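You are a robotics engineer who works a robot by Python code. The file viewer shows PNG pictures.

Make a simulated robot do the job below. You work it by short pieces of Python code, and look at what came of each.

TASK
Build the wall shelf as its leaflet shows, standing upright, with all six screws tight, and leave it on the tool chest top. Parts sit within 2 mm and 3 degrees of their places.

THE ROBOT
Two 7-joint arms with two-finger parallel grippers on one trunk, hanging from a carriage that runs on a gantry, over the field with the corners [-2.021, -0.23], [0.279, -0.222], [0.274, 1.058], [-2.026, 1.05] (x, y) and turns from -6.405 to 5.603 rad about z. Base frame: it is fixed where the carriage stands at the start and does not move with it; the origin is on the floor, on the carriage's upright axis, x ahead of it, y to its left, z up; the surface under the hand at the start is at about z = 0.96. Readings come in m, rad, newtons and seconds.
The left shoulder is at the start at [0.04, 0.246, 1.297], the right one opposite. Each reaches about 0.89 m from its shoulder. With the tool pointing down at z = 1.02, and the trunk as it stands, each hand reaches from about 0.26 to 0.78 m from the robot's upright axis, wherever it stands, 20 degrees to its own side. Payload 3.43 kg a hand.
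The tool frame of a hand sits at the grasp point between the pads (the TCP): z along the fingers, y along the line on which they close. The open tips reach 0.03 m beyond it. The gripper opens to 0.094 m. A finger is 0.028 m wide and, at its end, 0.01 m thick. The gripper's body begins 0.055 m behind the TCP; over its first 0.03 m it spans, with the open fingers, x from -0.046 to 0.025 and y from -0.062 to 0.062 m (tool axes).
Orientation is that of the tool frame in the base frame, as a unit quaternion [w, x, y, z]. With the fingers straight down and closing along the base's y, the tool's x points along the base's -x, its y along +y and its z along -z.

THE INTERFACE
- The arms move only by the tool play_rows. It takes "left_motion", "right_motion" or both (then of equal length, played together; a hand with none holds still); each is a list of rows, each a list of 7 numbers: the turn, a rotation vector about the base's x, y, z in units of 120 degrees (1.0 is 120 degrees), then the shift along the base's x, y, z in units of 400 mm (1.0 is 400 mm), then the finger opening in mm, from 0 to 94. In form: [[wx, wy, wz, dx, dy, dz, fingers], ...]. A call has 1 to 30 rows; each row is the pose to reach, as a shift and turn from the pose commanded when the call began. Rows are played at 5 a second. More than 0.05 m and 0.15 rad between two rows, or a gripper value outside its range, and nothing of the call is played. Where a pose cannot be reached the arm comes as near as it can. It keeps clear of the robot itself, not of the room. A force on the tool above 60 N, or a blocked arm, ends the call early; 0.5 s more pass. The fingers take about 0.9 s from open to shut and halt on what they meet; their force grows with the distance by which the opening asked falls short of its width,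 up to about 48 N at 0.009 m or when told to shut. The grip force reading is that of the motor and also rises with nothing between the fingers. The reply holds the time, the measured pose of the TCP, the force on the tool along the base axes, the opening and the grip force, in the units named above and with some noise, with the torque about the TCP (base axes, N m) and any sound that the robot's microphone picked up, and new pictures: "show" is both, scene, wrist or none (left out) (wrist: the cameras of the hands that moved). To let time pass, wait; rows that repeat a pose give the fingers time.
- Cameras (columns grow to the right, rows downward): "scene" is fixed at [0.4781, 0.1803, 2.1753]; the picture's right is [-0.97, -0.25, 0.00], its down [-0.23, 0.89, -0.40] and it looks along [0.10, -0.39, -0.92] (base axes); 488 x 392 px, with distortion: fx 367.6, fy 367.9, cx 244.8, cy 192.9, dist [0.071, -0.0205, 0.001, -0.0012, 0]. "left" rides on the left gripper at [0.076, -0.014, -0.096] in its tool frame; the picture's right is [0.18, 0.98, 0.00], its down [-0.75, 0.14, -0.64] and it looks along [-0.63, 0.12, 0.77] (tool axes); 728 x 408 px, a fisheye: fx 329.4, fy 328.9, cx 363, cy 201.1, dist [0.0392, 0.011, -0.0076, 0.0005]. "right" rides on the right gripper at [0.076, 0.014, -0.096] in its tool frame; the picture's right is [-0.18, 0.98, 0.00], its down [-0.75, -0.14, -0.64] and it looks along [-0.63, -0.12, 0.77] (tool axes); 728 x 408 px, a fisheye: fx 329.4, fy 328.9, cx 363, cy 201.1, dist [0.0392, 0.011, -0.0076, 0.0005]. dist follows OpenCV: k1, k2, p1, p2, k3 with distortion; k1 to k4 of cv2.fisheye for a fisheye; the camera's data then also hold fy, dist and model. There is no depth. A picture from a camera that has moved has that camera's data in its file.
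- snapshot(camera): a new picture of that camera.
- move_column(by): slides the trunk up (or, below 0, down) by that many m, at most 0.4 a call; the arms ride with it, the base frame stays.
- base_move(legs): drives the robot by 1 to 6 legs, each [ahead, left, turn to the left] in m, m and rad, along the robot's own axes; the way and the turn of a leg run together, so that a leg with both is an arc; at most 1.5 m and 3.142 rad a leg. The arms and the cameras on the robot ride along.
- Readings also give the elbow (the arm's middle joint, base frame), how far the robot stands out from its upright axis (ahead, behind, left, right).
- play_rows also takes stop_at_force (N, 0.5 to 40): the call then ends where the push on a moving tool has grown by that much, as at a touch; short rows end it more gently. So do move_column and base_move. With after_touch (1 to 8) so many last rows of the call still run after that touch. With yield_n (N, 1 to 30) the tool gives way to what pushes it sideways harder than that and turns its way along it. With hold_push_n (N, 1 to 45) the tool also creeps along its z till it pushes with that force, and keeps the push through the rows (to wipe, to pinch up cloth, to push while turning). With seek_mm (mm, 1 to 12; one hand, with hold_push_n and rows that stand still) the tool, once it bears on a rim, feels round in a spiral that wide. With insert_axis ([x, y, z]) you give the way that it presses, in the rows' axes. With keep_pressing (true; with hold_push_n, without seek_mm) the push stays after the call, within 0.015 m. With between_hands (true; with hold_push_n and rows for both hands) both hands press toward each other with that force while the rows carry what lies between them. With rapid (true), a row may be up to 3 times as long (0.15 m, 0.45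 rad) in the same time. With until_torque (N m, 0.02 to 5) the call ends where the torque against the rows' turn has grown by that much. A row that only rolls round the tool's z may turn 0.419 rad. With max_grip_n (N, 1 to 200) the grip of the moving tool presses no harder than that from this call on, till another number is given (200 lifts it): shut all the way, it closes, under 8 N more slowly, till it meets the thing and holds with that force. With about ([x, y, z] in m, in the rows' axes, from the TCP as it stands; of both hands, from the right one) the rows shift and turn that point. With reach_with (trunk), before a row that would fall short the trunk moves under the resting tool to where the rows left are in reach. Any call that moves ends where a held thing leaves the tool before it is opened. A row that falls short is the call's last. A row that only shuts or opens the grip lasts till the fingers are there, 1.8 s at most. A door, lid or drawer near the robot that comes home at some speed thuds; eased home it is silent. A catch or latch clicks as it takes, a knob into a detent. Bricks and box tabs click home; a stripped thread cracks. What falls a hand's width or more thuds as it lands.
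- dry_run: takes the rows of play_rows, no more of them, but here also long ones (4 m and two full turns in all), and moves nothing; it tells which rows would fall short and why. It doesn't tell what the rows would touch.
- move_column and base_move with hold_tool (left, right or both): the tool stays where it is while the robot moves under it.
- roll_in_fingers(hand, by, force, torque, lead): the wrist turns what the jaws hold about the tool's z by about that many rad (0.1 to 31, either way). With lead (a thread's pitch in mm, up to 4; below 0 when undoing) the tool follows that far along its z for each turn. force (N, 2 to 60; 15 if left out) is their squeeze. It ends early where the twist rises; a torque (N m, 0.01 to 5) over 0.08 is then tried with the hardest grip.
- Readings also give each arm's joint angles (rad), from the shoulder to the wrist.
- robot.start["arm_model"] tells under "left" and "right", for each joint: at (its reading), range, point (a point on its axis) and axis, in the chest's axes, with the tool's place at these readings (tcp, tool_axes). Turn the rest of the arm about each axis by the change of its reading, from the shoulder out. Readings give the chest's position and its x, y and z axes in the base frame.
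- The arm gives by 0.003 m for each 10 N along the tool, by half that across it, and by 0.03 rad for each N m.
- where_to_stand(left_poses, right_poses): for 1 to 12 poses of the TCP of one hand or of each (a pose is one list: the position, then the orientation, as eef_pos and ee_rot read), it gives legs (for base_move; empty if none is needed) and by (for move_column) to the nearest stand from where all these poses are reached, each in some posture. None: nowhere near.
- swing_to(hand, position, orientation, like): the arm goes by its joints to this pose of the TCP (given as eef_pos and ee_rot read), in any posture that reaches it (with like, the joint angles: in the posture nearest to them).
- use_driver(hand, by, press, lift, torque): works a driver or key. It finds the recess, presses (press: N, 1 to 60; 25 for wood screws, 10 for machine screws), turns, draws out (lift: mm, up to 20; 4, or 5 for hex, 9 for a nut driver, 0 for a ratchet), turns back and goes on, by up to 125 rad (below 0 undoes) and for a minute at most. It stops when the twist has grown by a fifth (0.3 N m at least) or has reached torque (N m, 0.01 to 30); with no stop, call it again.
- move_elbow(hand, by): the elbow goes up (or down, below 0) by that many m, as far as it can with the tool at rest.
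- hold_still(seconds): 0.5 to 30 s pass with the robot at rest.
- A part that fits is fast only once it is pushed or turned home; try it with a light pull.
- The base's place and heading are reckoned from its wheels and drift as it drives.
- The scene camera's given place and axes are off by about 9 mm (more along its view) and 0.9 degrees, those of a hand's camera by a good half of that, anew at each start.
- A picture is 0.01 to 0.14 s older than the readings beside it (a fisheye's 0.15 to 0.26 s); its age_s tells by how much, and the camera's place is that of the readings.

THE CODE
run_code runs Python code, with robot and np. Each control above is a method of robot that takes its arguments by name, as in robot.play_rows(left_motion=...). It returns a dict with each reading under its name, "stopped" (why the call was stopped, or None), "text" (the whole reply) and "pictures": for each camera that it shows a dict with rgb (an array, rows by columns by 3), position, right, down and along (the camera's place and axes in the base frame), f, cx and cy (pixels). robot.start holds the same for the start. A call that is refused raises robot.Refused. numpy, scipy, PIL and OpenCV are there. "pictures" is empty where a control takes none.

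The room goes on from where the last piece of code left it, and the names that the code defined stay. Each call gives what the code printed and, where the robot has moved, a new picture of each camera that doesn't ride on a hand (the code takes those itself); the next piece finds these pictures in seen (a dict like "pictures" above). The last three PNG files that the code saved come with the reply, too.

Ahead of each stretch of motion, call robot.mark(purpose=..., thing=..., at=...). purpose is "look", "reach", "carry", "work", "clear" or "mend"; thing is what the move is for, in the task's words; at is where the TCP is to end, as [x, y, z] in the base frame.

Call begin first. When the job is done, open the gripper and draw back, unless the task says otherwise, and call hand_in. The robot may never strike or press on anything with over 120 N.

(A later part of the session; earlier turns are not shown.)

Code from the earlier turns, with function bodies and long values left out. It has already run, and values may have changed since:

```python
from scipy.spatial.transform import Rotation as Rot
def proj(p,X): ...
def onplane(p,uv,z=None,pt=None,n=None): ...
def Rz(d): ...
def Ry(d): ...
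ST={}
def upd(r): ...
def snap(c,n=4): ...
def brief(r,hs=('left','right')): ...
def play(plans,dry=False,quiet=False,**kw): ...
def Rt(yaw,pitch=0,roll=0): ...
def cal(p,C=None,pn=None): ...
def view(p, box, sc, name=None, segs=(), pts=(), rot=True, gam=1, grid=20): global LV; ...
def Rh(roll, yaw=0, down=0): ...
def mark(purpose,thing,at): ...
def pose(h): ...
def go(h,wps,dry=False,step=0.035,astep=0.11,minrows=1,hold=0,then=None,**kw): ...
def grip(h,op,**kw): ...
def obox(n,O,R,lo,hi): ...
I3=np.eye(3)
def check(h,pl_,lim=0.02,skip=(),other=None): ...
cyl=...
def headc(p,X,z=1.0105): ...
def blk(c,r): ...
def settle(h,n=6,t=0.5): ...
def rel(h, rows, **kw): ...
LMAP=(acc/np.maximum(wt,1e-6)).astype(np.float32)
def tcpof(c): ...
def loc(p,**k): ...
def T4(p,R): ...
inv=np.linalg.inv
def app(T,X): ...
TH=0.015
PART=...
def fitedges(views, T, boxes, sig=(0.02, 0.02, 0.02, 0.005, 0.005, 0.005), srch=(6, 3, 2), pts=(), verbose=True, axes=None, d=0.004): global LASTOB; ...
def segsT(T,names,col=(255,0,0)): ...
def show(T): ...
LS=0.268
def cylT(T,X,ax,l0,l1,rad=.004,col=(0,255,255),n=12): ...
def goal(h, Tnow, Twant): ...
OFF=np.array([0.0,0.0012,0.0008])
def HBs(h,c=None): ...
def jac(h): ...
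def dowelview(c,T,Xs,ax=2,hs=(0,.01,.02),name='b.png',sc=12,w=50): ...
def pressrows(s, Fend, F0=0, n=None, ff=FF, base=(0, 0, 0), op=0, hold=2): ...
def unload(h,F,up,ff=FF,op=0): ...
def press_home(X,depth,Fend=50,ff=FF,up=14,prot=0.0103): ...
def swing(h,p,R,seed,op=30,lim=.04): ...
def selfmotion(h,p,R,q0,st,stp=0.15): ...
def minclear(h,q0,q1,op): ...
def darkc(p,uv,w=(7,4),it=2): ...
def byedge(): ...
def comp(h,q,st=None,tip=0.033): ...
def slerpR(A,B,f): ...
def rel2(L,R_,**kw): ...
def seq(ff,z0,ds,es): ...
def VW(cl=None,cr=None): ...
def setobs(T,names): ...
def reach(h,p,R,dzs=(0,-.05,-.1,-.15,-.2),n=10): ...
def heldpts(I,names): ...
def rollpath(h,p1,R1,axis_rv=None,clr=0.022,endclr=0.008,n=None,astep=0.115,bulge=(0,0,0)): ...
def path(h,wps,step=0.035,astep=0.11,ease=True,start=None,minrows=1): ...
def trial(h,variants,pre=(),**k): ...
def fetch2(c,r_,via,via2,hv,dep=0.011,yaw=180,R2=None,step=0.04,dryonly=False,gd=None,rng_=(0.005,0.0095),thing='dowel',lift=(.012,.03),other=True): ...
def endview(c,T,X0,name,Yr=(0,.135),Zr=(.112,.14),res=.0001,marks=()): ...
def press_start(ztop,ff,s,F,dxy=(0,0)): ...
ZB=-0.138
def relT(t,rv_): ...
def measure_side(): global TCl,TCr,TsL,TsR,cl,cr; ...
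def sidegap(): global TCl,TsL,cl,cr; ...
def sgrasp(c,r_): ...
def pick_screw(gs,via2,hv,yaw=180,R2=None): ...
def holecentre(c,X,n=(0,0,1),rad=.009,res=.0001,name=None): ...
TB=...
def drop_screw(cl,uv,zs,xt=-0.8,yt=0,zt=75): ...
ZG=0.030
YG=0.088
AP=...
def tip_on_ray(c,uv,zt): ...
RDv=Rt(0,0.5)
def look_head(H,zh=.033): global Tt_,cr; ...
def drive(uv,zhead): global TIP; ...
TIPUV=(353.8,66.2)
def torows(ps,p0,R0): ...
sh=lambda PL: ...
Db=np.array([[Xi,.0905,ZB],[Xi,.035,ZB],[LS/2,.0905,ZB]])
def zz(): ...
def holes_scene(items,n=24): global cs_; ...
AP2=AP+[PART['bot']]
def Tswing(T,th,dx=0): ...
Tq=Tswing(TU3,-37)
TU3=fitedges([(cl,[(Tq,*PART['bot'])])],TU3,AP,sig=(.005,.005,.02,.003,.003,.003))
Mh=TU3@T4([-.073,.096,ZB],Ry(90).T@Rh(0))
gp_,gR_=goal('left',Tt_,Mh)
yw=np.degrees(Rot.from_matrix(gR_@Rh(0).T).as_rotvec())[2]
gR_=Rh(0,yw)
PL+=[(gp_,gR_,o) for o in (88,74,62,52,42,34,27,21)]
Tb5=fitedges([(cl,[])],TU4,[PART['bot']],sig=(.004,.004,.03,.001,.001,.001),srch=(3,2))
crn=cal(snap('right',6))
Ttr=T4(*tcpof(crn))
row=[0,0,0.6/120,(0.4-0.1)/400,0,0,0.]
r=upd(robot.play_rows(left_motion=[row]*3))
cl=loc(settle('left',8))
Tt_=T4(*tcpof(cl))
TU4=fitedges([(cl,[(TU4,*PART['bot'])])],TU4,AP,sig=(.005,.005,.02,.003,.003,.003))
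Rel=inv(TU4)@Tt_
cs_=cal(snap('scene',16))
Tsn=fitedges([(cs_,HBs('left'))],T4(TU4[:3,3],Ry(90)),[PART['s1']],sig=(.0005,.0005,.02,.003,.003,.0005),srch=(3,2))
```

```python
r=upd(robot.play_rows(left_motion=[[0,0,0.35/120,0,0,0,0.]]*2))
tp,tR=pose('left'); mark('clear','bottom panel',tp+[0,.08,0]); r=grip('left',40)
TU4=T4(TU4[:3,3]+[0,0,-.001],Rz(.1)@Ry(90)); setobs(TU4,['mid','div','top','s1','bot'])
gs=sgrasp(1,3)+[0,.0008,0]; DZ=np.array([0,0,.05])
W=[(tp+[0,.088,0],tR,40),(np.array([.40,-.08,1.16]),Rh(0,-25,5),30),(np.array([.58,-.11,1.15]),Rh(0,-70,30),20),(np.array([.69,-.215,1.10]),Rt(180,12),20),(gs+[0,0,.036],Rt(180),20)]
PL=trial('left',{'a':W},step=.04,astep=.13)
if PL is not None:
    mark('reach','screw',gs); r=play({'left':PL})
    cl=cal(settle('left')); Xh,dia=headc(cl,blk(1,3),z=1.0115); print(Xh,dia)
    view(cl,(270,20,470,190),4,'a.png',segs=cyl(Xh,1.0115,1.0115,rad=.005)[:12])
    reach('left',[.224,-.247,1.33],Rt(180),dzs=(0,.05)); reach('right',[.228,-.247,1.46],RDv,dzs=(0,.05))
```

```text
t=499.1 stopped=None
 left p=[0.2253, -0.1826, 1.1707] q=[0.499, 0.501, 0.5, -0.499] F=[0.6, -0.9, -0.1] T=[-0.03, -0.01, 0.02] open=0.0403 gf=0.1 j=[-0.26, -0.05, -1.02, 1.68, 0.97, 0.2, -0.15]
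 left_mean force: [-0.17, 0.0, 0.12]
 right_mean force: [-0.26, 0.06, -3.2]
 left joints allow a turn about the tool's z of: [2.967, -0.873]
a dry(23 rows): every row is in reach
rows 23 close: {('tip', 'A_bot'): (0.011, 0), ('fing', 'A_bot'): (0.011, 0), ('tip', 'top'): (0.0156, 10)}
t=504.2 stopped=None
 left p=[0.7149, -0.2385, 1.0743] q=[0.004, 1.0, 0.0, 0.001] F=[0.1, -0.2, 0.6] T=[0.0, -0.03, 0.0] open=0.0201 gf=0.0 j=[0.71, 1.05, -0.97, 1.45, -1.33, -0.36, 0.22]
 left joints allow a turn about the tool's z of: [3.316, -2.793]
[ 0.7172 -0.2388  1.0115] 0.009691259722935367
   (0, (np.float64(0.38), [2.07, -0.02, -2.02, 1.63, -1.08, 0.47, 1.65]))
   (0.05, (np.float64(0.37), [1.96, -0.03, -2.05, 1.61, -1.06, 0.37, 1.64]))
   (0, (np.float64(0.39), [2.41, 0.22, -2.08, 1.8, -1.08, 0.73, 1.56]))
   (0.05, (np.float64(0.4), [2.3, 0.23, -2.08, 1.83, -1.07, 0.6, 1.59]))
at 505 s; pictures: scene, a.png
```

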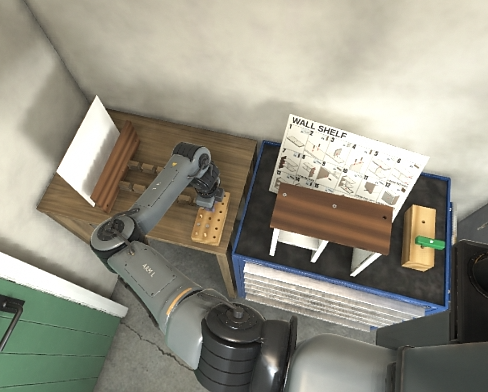

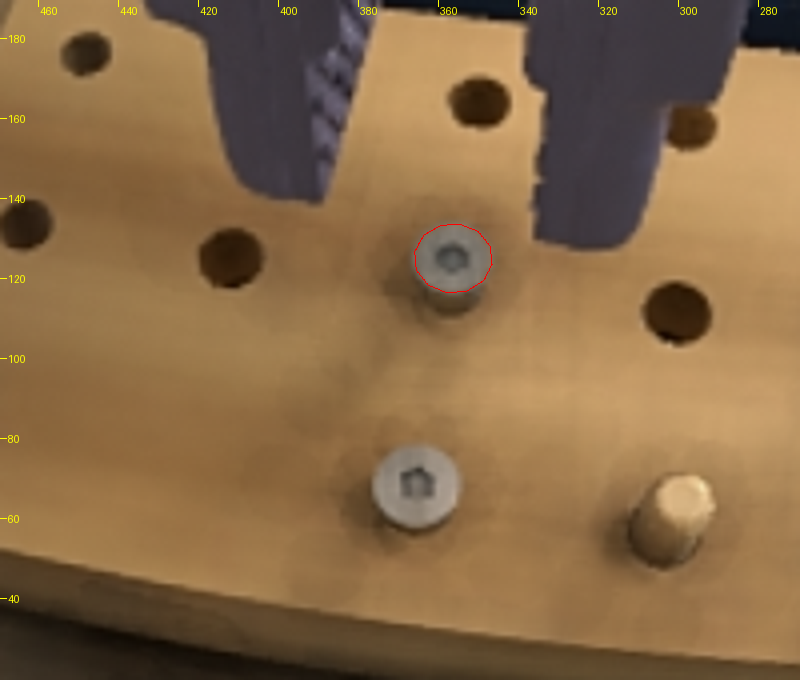

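```python
Hs=app(TU4,[-LS/2-TH,.035,ZB])[0]; hv=Hs+OFF+[0.001,0.001,.075+.011]; print(Hs)
p=pick_screw(np.array([Xh[0],Xh[1],1.0372]),[(np.array([.69,-.24,1.20]),Rt(180)),(np.array([.58,-.245,1.33]),Rt(180)),(hv+[.05,0,.012],Rt(180))],hv)
def screwview(p,T,side='s1'):
    global cl,Tt_,TB
    cl=loc(p); Tt_=T4(*tcpof(cl))
    TB=fitedges([(cl,[])],T,[PART[side]],sig=(.003,.003,.02,.003,.003,.001)); show(TB); byedge()
    view(cl,(200,0,520,260),3,'a.png',segs=segsT(TB,[side]))
    view(cl,(335,90,385,180),10,'b.png',gam=.6,grid=10,segs=sum([cylT(Tt_,[0,0,0],2,z_,z_,rad=.0025,col=(255,0,0))[:12] for z_ in (.075,)],[])+cylT(Tt_,[0,0,0],2,.025,.025,rad=.005)[:12])
if p is not None: screwview(p,TU4)
```

```text
[ 0.2251 -0.2468  1.2407]
rows 17 close: {('held', 'block'): (0.0194, 0), ('held', 'A_s1'): (0.0118, 16)}
dry(24 rows): every row is in reach
t=506.1 stopped=None
 left p=[0.7156, -0.2383, 1.0366] q=[-0.002, 1.0, 0.003, 0.0] F=[0.2, 0.5, 0.5] T=[0.0, -0.02, -0.01] open=0.0083 gf=48.3 j=[0.68, 1.0, -1.0, 1.35, -1.25, -0.37, 0.15]
 left_mean force: [0.13, -0.17, 0.03]
 right_mean force: [0.02, 0.17, -3.19]
 left joints allow a turn about the tool's z of: [3.316, -2.967]
grasp err [-0.3447  0.7013 -1.9148]
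t=510.6 stopped=None
 left p=[0.2258, -0.2455, 1.3268] q=[0.001, 1.0, -0.001, 0.0] F=[1.1, 0.3, -0.7] T=[0.0, 0.0, 0.0] open=0.0083 gf=48.1 j=[1.97, 0.02, -1.9, 1.61, -1.23, 0.38, 1.58]
 left joints allow a turn about the tool's z of: [4.538, -1.396]
located left 125 0.05 [-0.9 -0.6  3.3  1.1 -0.8 -0.6]
delta (mrad,mm) [-0.1 -0.6 -1.4 -0.1 -0.  -1. ] sd [2.84 2.9  2.44 0.17 0.28 0.39] [(58, 0.1)]
[ 0.3631 -0.2816  1.0907] rotvec deg [-0.02 89.97  0.01]
   left {4: (19, 0.01), 8: (22, -0.05), 9: (17, 0.0)}
at 511 s; pictures: scene, a.png, b.png
```

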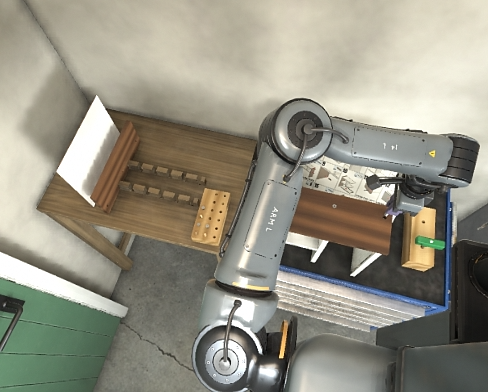

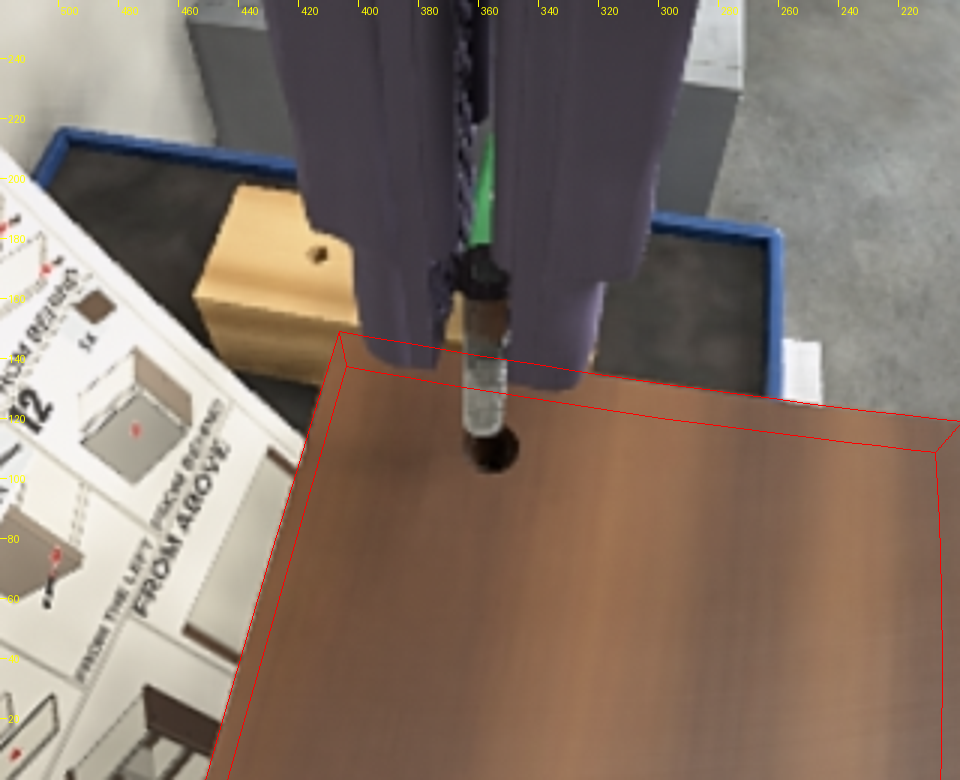

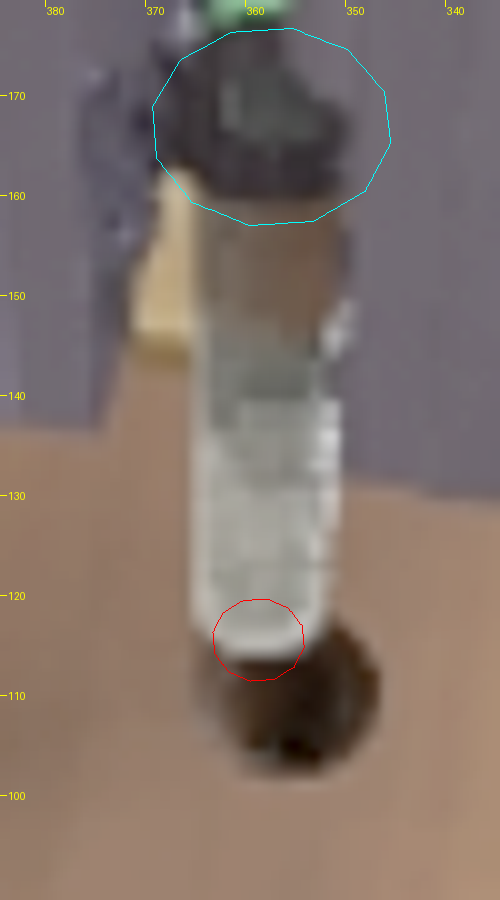

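```python
Hs=drop_screw(cl,(355.7,110.3),app(TB,[-LS/2-TH,.035,ZB])[0][2],xt=-1.2,zt=74.6); print(app(inv(TB),Hs))
p=settle('left',8); c=cal(p); print(ST['left_mean force'],ST['left_opening'],ST['left_eef_pos'])
view(c,(325,100,395,190),7,'b.png',gam=.6,grid=10)
```

```text
[ 0.2246 -0.2464  1.2396] [-2.2858 -1.4177 86.3627]
t=513.7 stopped=stopped in row 10 (left hand): the force on the tool changed by as much as was asked; the commanded pose now lies on the row's line, as far along as the tool got
 left p=[0.2234, -0.245, 1.2985] q=[0.001, 1.0, 0.0, 0.0] F=[0.0, 0.1, 0.6] T=[0.0, 0.0, -0.02] open=0.0083 gf=48.3 j=[1.91, 0.0, -1.93, 1.61, -1.2, 0.33, 1.59]
 left joints allow a turn about the tool's z of: [5.061, -1.396]
 stopped in row 10 (left hand): the force on the tool changed by as much as was asked; the commanded pose now lies on the row's line, as far along as the tool got
depth 17.064072185193787
[[-0.149   0.0353 -0.1384]]
[-0.29, -0.15, 0.61] 0.0083 [0.2234, -0.245, 1.2985]
at 514 s; pictures: scene, b.png
```

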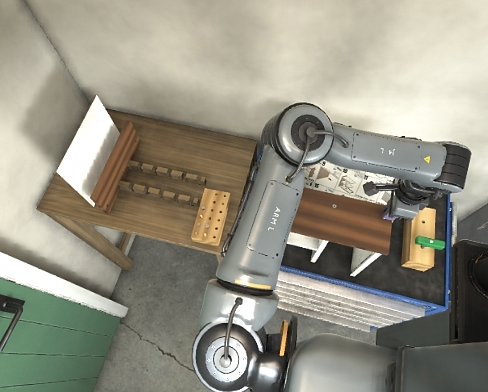

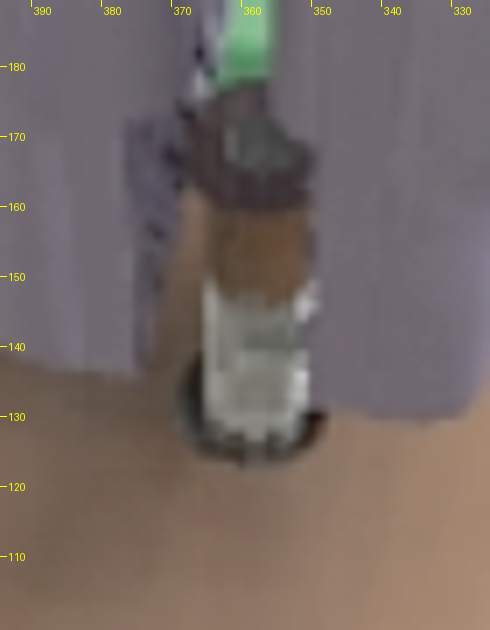

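```python
obox('scr0',Hs,I3,(-.005,-.005,0),(.005,.005,.034))
tp,tR=pose('left'); pgL=app(TU4,[0,YG,ZG])[0]+[0,.001,.003]; RgL=Rh(-90,0)
w=[(tp+[0,0,.022],tR,22),(np.array([.45,-.235,1.315]),Rt(180,8),22),(np.array([.60,-.215,1.29]),Rt(180,28),25),(np.array([.62,-.16,1.20]),Rh(-45,-55,25),35),(np.array([.55,-.085,1.12]),Rh(-80,-25,5),45),(pgL+[0.04,.098,0.005],Rh(-90,-6),45),(pgL+[0,.068,0],RgL,45)]
PLl=path('left',w,start=(tp,tR,22),step=.04,astep=.13); check('left',PLl[2:],lim=.025)
pr0,Rr0=pose('right'); TIP=np.array([.0041,-.0011,.172]); hv=Hs+[0,0,.033+.014]+np.array([0.001,0.0015,.002])-RDv@TIP
PLr=path('right',[(np.array([.10,-.255,hv[2]+.004]),RDv,0),(hv+[-.03,0,.003],RDv,0),(hv,RDv,0)],step=.025); PLr=[(pr0,Rr0,0)]*(len(PLl)-len(PLr)-2)+PLr; print(len(PLl)); check('right',PLr)
d=play({'left':PLl+path('left',[(pgL,RgL,45)],start=PLl[-1]),'right':PLr},dry=True)
if 'short' not in d['text']:
    mark('clear','screw',tp+[0,0,.022]); r=grip('left',22)
    mark('reach','divider',pgL); r=play({'left':PLl,'right':PLr}); cl=loc(settle('left'))
    Tn=fitedges([(cl,[])],TU4,AP2,sig=(.003,.003,.01,.003,.003,.003)); show(Tn)
    view(cl,(60,0,680,330),2,'a.png',segs=segsT(Tn,['top','mid','div','s1','bot']))
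```

```text
rows 26 close: {('tip', 'div'): (0.015, 25), ('tip', 'mid'): (0.0184, 25)}
28
rows 26 close: {('held', 'scr0'): (0.02, 25)}
dry(30 rows): every row is in reach
t=514.9 stopped=None
 left p=[0.2236, -0.2448, 1.2983] q=[0.001, 1.0, 0.0, 0.0] F=[-0.4, 0.6, -1.1] T=[0.01, 0.02, 0.01] open=0.0224 gf=0.3 j=[1.91, 0.0, -1.93, 1.61, -1.2, 0.33, 1.59]
 left_mean force: [0.15, 0.15, 0.28]
 right_mean force: [0.22, 0.22, -3.2]
 left joints allow a turn about the tool's z of: [5.061, -1.396]
t=521.0 stopped=None
 left p=[0.3922, -0.1241, 1.0947] q=[0.707, 0.707, -0.002, 0.0] F=[-0.4, 0.2, 0.7] T=[0.02, 0.0, -0.03] open=0.0442 gf=0.1 j=[-0.14, 0.46, -1.32, 1.7, 1.36, 0.1, -1.23]
 right p=[0.2288, -0.2457, 1.4609] q=[0.003, 0.001, 1.0, 0.002] F=[0.3, -0.2, -2.4] T=[-0.02, -0.02, 0.01] open=0.0462 gf=46.4 j=[2.32, 0.25, -1.96, 1.77, -1.23, 0.68, 1.51]
 left joints allow a turn about the tool's z of: [1.745, -4.712]
 right joints allow a turn about the tool's z of: [1.571, -4.887]
located left 64 0.04 [ 0.6  2.4 -2.7  1.3  0.3 -2.2]
delta (mrad,mm) [ 1.4  0.1 -5.3  0.3  1.2  0.6] sd [0.55 0.37 0.5  0.05 0.06 0.05] [(468, 0.34)]
[ 0.3631 -0.2804  1.0922] rotvec deg [ 0.22 90.01 -0.1 ]
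at 521 s; pictures: scene, a.png
```

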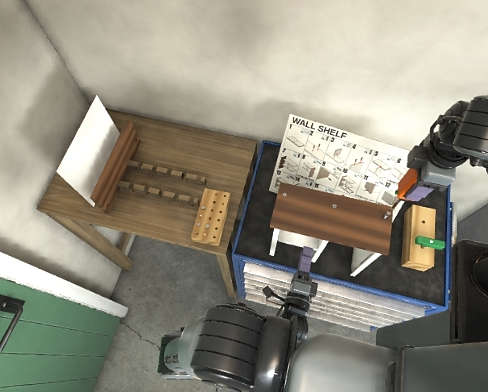

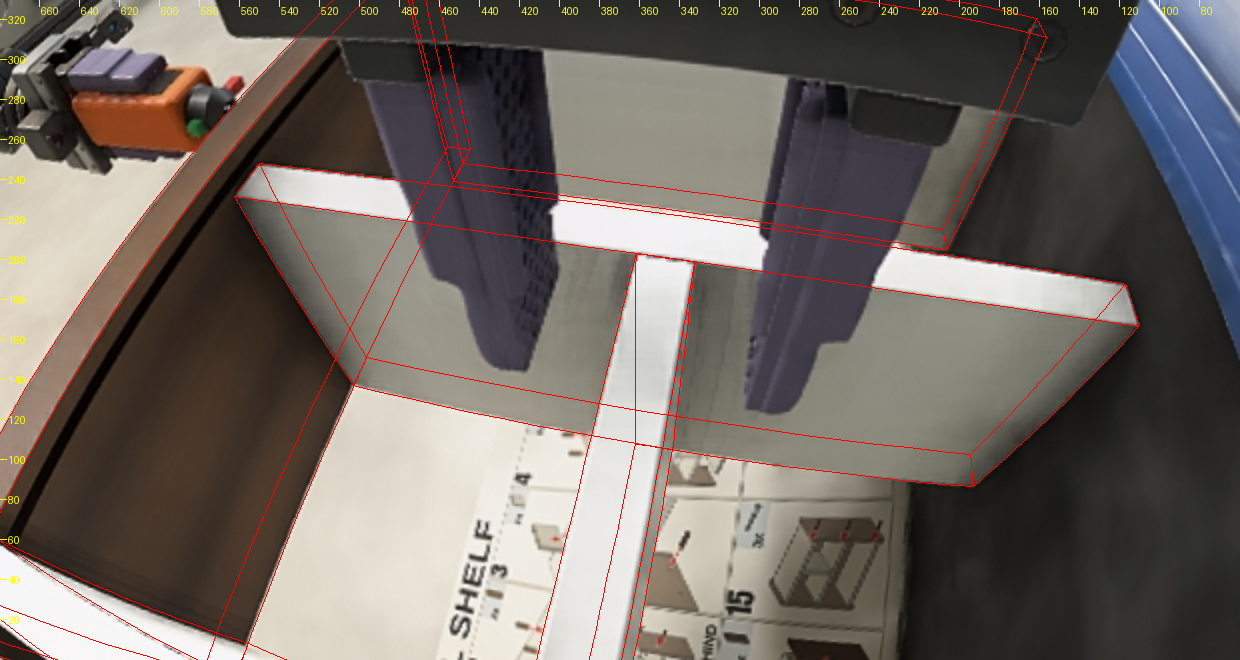

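```python
print(pose('left')[0],pose('right')[0],Hs,Tn)
```

```text
[ 0.393  -0.1237  1.0945] [ 0.2294 -0.2448  1.4611] [ 0.2246 -0.2464  1.2396] [[-0.0001  0.0035  1.      0.3631]
 [ 0.0014  1.     -0.0035 -0.2804]
 [-1.      0.0014 -0.0001  1.0922]
 [ 0.      0.      0.      1.    ]]
at 521 s; pictures: none, as the robot has not moved
```

```python
pgL=pose('left')[0]+app(Tn,[0,YG,ZG])[0]-tcpof(cl)[0]
print(pgL, np.round(RgL,3))
PL=path('left',[(pgL,RgL,34)],step=.022)
check('left',PL,lim=0.012)
```

```text
[ 0.3923 -0.193   1.0943] [[ 1.  0.  0.]
 [ 0.  0. -1.]
 [-0.  1.  0.]]
rows 5 close: {('tip', 'div'): (0.0069, 4), ('fing', 'div'): (0.0069, 4)}
at 521 s; pictures: none, as the robot has not moved
```

```python
mark('reach','shelf divider',pgL)
r=go('left',[(pgL,RgL,34)],step=.022,hold=1,then=0)
look_head(Hs)
```

```text
t=523.5 stopped=None
 left p=[0.3907, -0.1949, 1.0955] q=[0.706, 0.709, 0.003, 0.0] F=[-0.1, -1.7, -0.5] T=[-0.2, -0.1, -0.03] open=0.0191 gf=48.2 j=[-0.13, 0.39, -1.1, 1.65, 1.13, 0.08, -1.25]
 left_mean force: [0.01, -0.45, 0.2]
 right_mean force: [-0.13, -0.09, -3.21]
 left joints allow a turn about the tool's z of: [1.745, -4.712]
located right 183 0.06 [-0.9 -0.6  0.6  0.1 -0.7 -2.6]
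model uv [352.6459  59.3249]
at 524 s; pictures: scene, b.png
```

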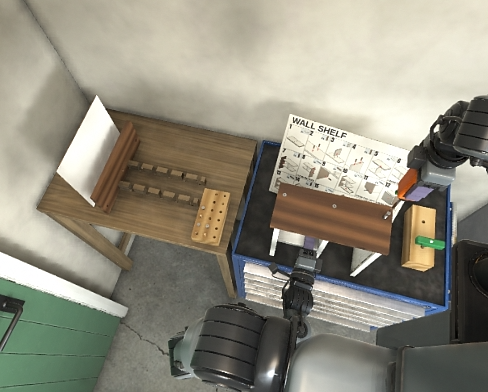

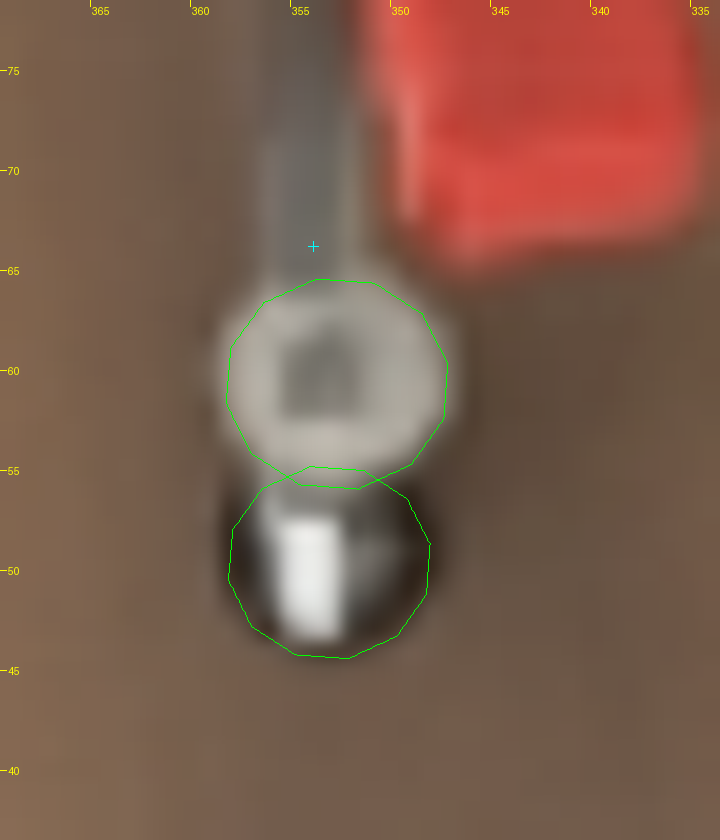

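```python
r=drive((353.0,59.7),Hs[2]+.033)
print(r['text'][-600:])
```

```text
[ -1.7526  -0.5145 -14.9106]
t=524.8 stopped=None
 right p=[0.2252, -0.2454, 1.4523] q=[0.003, 0.001, 1.0, 0.002] F=[-0.2, 0.6, -3.5] T=[-0.01, -0.02, 0.0] open=0.0462 gf=46.5 j=[2.3, 0.26, -1.97, 1.78, -1.22, 0.65, 1.51]
 right joints allow a turn about the tool's z of: [1.571, -4.887]
t=545.0 stopped=the twist has grown
 left p=[0.3906, -0.1948, 1.0955] q=[0.707, 0.708, -0.001, -0.001] F=[-0.3, -0.3, -0.5] T=[0.37, -0.13, -0.12] open=0.0191 gf=47.7 j=[-0.13, 0.39, -1.1, 1.65, 1.13, 0.08, -1.25]
 right p=[0.2229, -0.2458, 1.4263] q=[0.009, -0.02, 1.0, 0.005] F=[0.3, -0.2, -4.4] T=[-0.06, 0.03, 0.01] open=0.0462 gf=46.1 j=[2.24, 0.28, -1.96, 1.81, -1.21, 0.59, 1.48]
 heard: click
 turned: 0.0
went down 26.00000000000002
os: [0.2229, -0.2458, 1.4263]
right_ee_rot: [0.009, -0.02, 1.0, 0.005]
right_force: [0.3, -0.2, -4.4]
right_ft_torque: [-0.06, 0.03, 0.01]
right_opening: 0.0462
right_grasp_force: 46.1
right_joint angles: [2.243, 0.281, -1.962, 1.812, -1.213, 0.592, 1.48]
right_elbow: [-0.0428, -0.1107, 1.7437]
trunk travel left (down, up): [-0.698, 0.083]
robot x, y, heading: [0.2696, 0.1988, -1.561]
stands out: [0.495, 0.094, 0.429, 0.38]
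chest position: [0.268, 0.1995, 1.5454]
chest axes: [[0.0081, -1.0, -0.0003], [1.0, 0.0081, 0.0], [0.0, -0.0003, 1.0]]
heard: click
turned: 0.0
stopped: the twist has grown
at 545 s; pictures: scene
```

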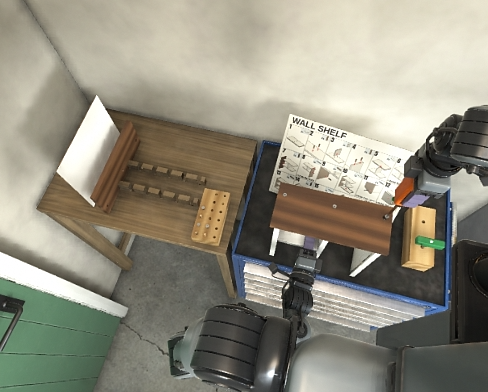

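```python
cr=loc(snap('right',10)); u=proj(cr,Hs)[0]; print(u, tcpof(cr)[0], app(T4(*tcpof(cr)),TIP))
view(cr,(u[0]-30,u[1]-25,u[0]+30,u[1]+35),14,'b.png',gam=.8,grid=5,segs=cyl(Hs,Hs[2],Hs[2],rad=.005,col=(0,255,0)),pts=[np.array(TIPUV)])
pl=snap('left',8); from PIL import Image
Image.fromarray(pl['rgb'].astype(np.uint8)).save('a.png')
```

```text
located right 188 0.05 [-1.3 -1.2  0.8  0.2  0.1 -3.3]
[352.7338  63.7991] [ 0.2241 -0.2459  1.424 ] [[ 0.2228 -0.2451  1.253 ]]
at 545 s; pictures: b.png, a.png
```

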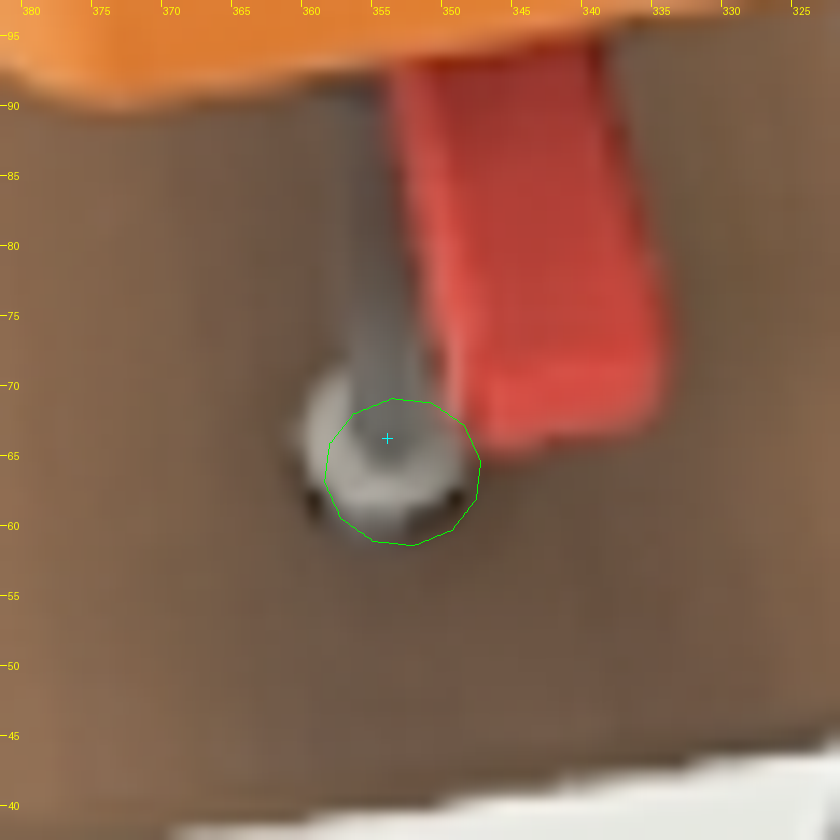

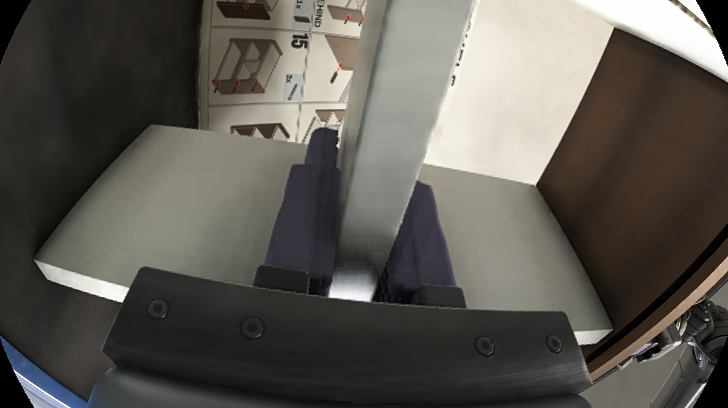

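```python
mark('look','screw',pose('right')[0]+[0,0,.008])
r=rel('right',[(0,0,4,0),(0,0,8,0),(0,0,8,0)])
cr=loc(settle('right',12)); u=proj(cr,Hs)[0]; print(u, tcpof(cr)[0], app(T4(*tcpof(cr)),TIP))
view(cr,(u[0]-20,u[1]-15,u[0]+20,u[1]+25),20,'b.png',gam=.8,grid=5,segs=cyl(Hs,Hs[2],Hs[2],rad=.005,col=(0,255,0)),pts=[np.array(TIPUV)])
view(cr,(200,0,520,160),4,'a.png',gam=.8,segs=segsT(Tn,[PART[n] for n in ('s1','bot')]))
```

```text
t=545.8 stopped=None
 right p=[0.221, -0.2462, 1.4344] q=[0.01, -0.021, 1.0, 0.008] F=[-0.7, -0.1, -3.8] T=[0.0, 0.02, -0.03] open=0.0462 gf=46.8 j=[2.25, 0.28, -1.96, 1.8, -1.22, 0.61, 1.47]
 right joints allow a turn about the tool's z of: [1.571, -4.712]
located right 191 0.05 [-0.1  0.2  1.2  0.5 -0.7 -2.4]
[352.6459  61.0914] [ 0.2242 -0.2463  1.4318] [[ 0.2231 -0.2451  1.2607]]
at 547 s; pictures: scene, b.png, a.png
```

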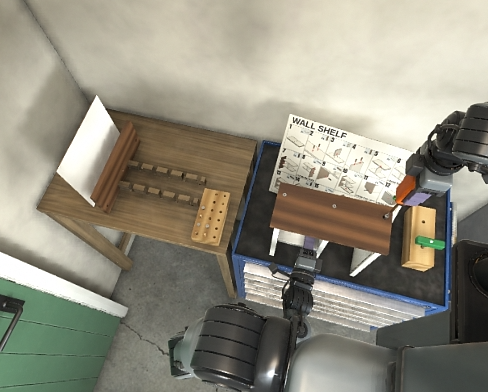

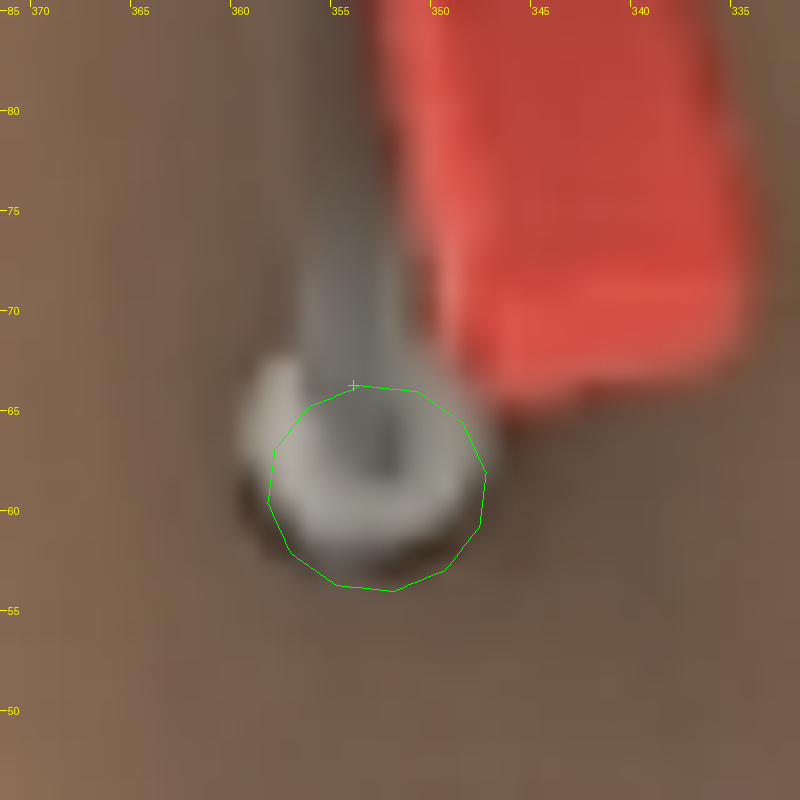

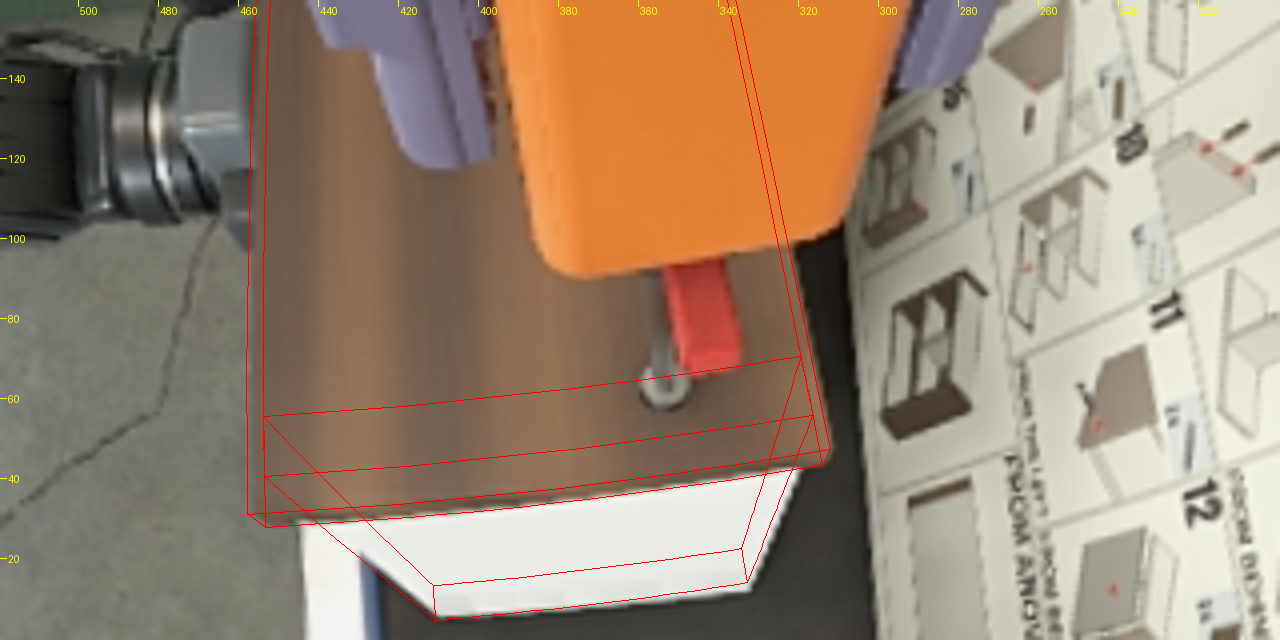

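```python
print(pose('right')); print(tcpof(cr)); print(RDv)
for zh in (.006,.008,.010,.013):
    print(zh, onplane(cr,np.array([[353.3,63.6]]),z=Hs[2]+zh)[0])
print(app(T4(*tcpof(cr)),tip_on_ray(cr,TIPUV,.171)))
```

```text
(array([ 0.2237, -0.2457,  1.4342]), array([[-0.9989, -0.042 ,  0.0196],
       [-0.0418,  0.999 ,  0.0136],
       [-0.0202,  0.0128, -0.9997]]))
(array([ 0.2242, -0.2463,  1.4318]), array([[-0.9989, -0.0432,  0.0194],
       [-0.043 ,  0.999 ,  0.0135],
       [-0.02  ,  0.0127, -0.9997]]))
[[-1.      0.      0.0087]
 [ 0.      1.      0.    ]
 [-0.0087  0.     -1.    ]]
0.006 [ 0.2252 -0.2459  1.2456]
0.008 [ 0.2246 -0.2458  1.2476]
0.01 [ 0.224  -0.2457  1.2496]
0.013 [ 0.2231 -0.2455  1.2526]
[[ 0.2231 -0.2451  1.2607]]
at 547 s; pictures: none, as the robot has not moved
```

```python
TIP=tip_on_ray(cr,TIPUV,.171); pm,Rm=tcpof(cr); p0,R0=pose('right')
tipT=np.array([0.2244,-0.2458,1.2545]); Rw=RDv
p1=p0+(tipT-(Rw@R0.T@Rm)@TIP)-pm
print(p1-p0)
mark('work','screw',p1+[0,0,-.012])
r=go('right',[(p1,Rw,0)],minrows=2,hold=1); z0=r['right_eef_pos'][2]
r=upd(robot.use_driver(hand='right',by=125,press=25,lift=5)); brief(r); print('went down',(z0-r['right_eef_pos'][2])*1000)
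cr=loc(settle('right',12)); u=proj(cr,Hs)[0]; print(u, tcpof(cr)[0], app(T4(*tcpof(cr)),TIP))
view(cr,(u[0]-20,u[1]-15,u[0]+20,u[1]+25),20,'b.png',gam=.8,grid=5,segs=cyl(Hs,Hs[2],Hs[2],rad=.005,col=(0,255,0)),pts=[np.array(TIPUV)])
```

```text
[ 0.0032  0.0014 -0.0063]
t=548.4 stopped=None
 right p=[0.2255, -0.244, 1.4282] q=[0.003, -0.001, 1.0, -0.003] F=[0.3, 0.5, -3.3] T=[0.06, -0.05, 0.04] open=0.0462 gf=47.3 j=[2.24, 0.27, -1.95, 1.82, -1.23, 0.58, 1.54]
 right joints allow a turn about the tool's z of: [1.396, -4.887]
t=565.8 stopped=the twist has grown
 left p=[0.3905, -0.1947, 1.0955] q=[0.706, 0.708, -0.002, -0.002] F=[-0.7, -0.6, -0.5] T=[-0.56, 0.02, -0.3] open=0.0191 gf=48.4 j=[-0.13, 0.4, -1.1, 1.65, 1.13, 0.08, -1.25]
 right p=[0.2233, -0.2404, 1.4259] q=[0.006, -0.044, 0.999, -0.003] F=[0.5, 0.4, -4.8] T=[-0.02, -0.02, -0.02] open=0.0462 gf=46.6 j=[2.24, 0.28, -1.94, 1.84, -1.23, 0.57, 1.45]
 heard: click, click
 turned: 0.0
went down 2.2999999999999687
located right 196 0.05 [-0.6 -2.3  0.3  1.9 -0.7 -3. ]
[351.1159  64.8063] [ 0.2244 -0.2413  1.4238] [[ 0.2221 -0.2435  1.2528]]
at 566 s; pictures: scene, b.png
```

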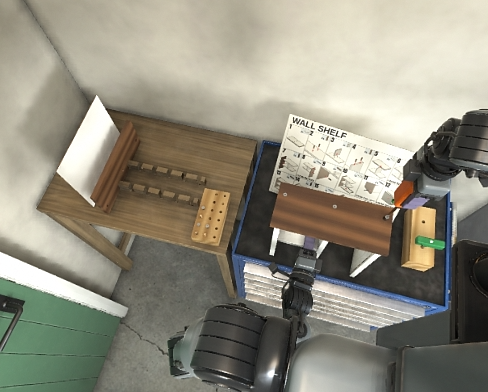

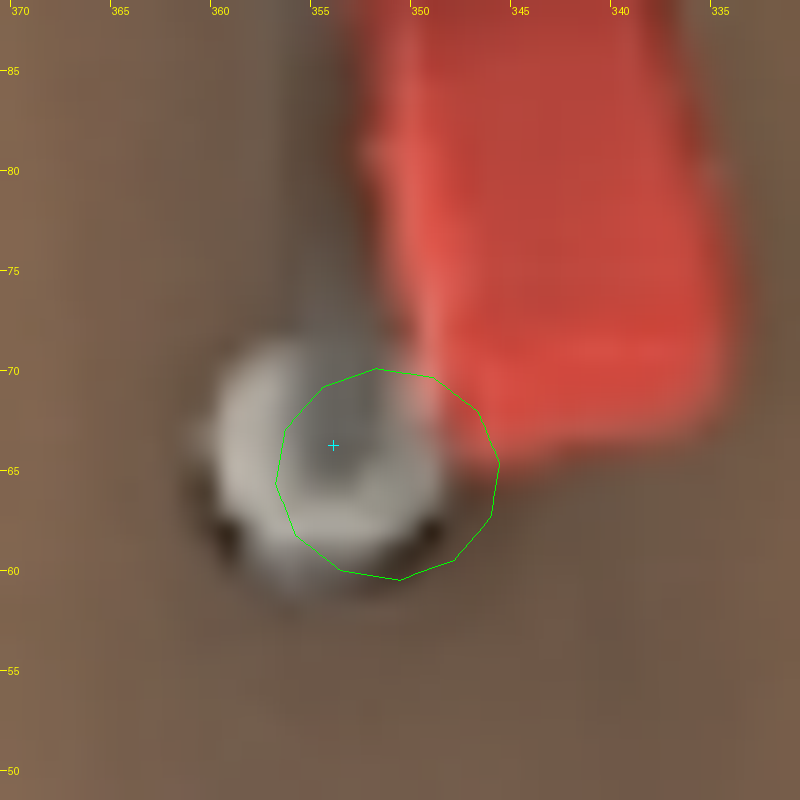

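```python
import glob,os
print([ (f,os.path.getsize(f)) for f in glob.glob('*.png')])
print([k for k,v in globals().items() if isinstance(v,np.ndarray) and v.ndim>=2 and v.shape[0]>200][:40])
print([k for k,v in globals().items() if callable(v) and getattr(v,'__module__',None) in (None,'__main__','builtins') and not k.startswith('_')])
```

```text
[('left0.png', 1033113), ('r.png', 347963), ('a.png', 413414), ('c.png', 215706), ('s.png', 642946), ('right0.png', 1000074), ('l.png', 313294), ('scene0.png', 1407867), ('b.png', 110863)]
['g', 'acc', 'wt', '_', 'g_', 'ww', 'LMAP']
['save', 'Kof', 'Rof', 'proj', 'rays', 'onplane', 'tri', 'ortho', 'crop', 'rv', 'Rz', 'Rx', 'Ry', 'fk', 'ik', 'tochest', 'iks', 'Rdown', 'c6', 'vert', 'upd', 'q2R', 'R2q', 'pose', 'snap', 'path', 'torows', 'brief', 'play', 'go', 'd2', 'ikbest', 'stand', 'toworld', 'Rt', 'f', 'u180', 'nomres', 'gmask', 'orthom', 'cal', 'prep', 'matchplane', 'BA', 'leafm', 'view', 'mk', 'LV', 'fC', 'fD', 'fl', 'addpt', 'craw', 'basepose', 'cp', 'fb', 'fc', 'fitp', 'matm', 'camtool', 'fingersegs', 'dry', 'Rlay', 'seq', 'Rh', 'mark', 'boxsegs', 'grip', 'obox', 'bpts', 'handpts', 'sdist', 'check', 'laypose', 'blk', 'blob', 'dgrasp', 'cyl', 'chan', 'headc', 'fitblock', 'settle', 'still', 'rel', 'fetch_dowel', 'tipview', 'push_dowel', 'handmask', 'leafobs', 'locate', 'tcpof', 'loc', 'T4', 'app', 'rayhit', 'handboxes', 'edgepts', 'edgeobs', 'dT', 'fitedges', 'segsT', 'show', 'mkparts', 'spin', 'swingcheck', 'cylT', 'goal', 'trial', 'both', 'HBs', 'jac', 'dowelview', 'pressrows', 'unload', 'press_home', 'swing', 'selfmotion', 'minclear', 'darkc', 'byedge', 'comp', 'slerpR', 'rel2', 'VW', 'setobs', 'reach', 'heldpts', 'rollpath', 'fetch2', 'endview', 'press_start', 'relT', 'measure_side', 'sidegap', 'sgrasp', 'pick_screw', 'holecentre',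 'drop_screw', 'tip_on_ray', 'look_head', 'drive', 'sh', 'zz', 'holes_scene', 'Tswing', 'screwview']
at 566 s; pictures: none, as the robot has not moved
```

```python
print(LMAP.shape, LMAP.dtype, LMAP.max())
im=LMAP.copy(); im=np.nan_to_num(im)
if im.max()<=1.5: im=im*255
I=Image.fromarray(np.clip(im,0,255).astype(np.uint8)); s=1600/I.size[0]; I.resize((1600,int(I.size[1]*s)),Image.BICUBIC).save('a.png')
Image.fromarray(cr['rgb'].astype(np.uint8)).resize((1456,816),Image.BICUBIC).save('b.png')
```

```text
(610, 860) float32 1.1499363
at 566 s; pictures: a.png, b.png
```

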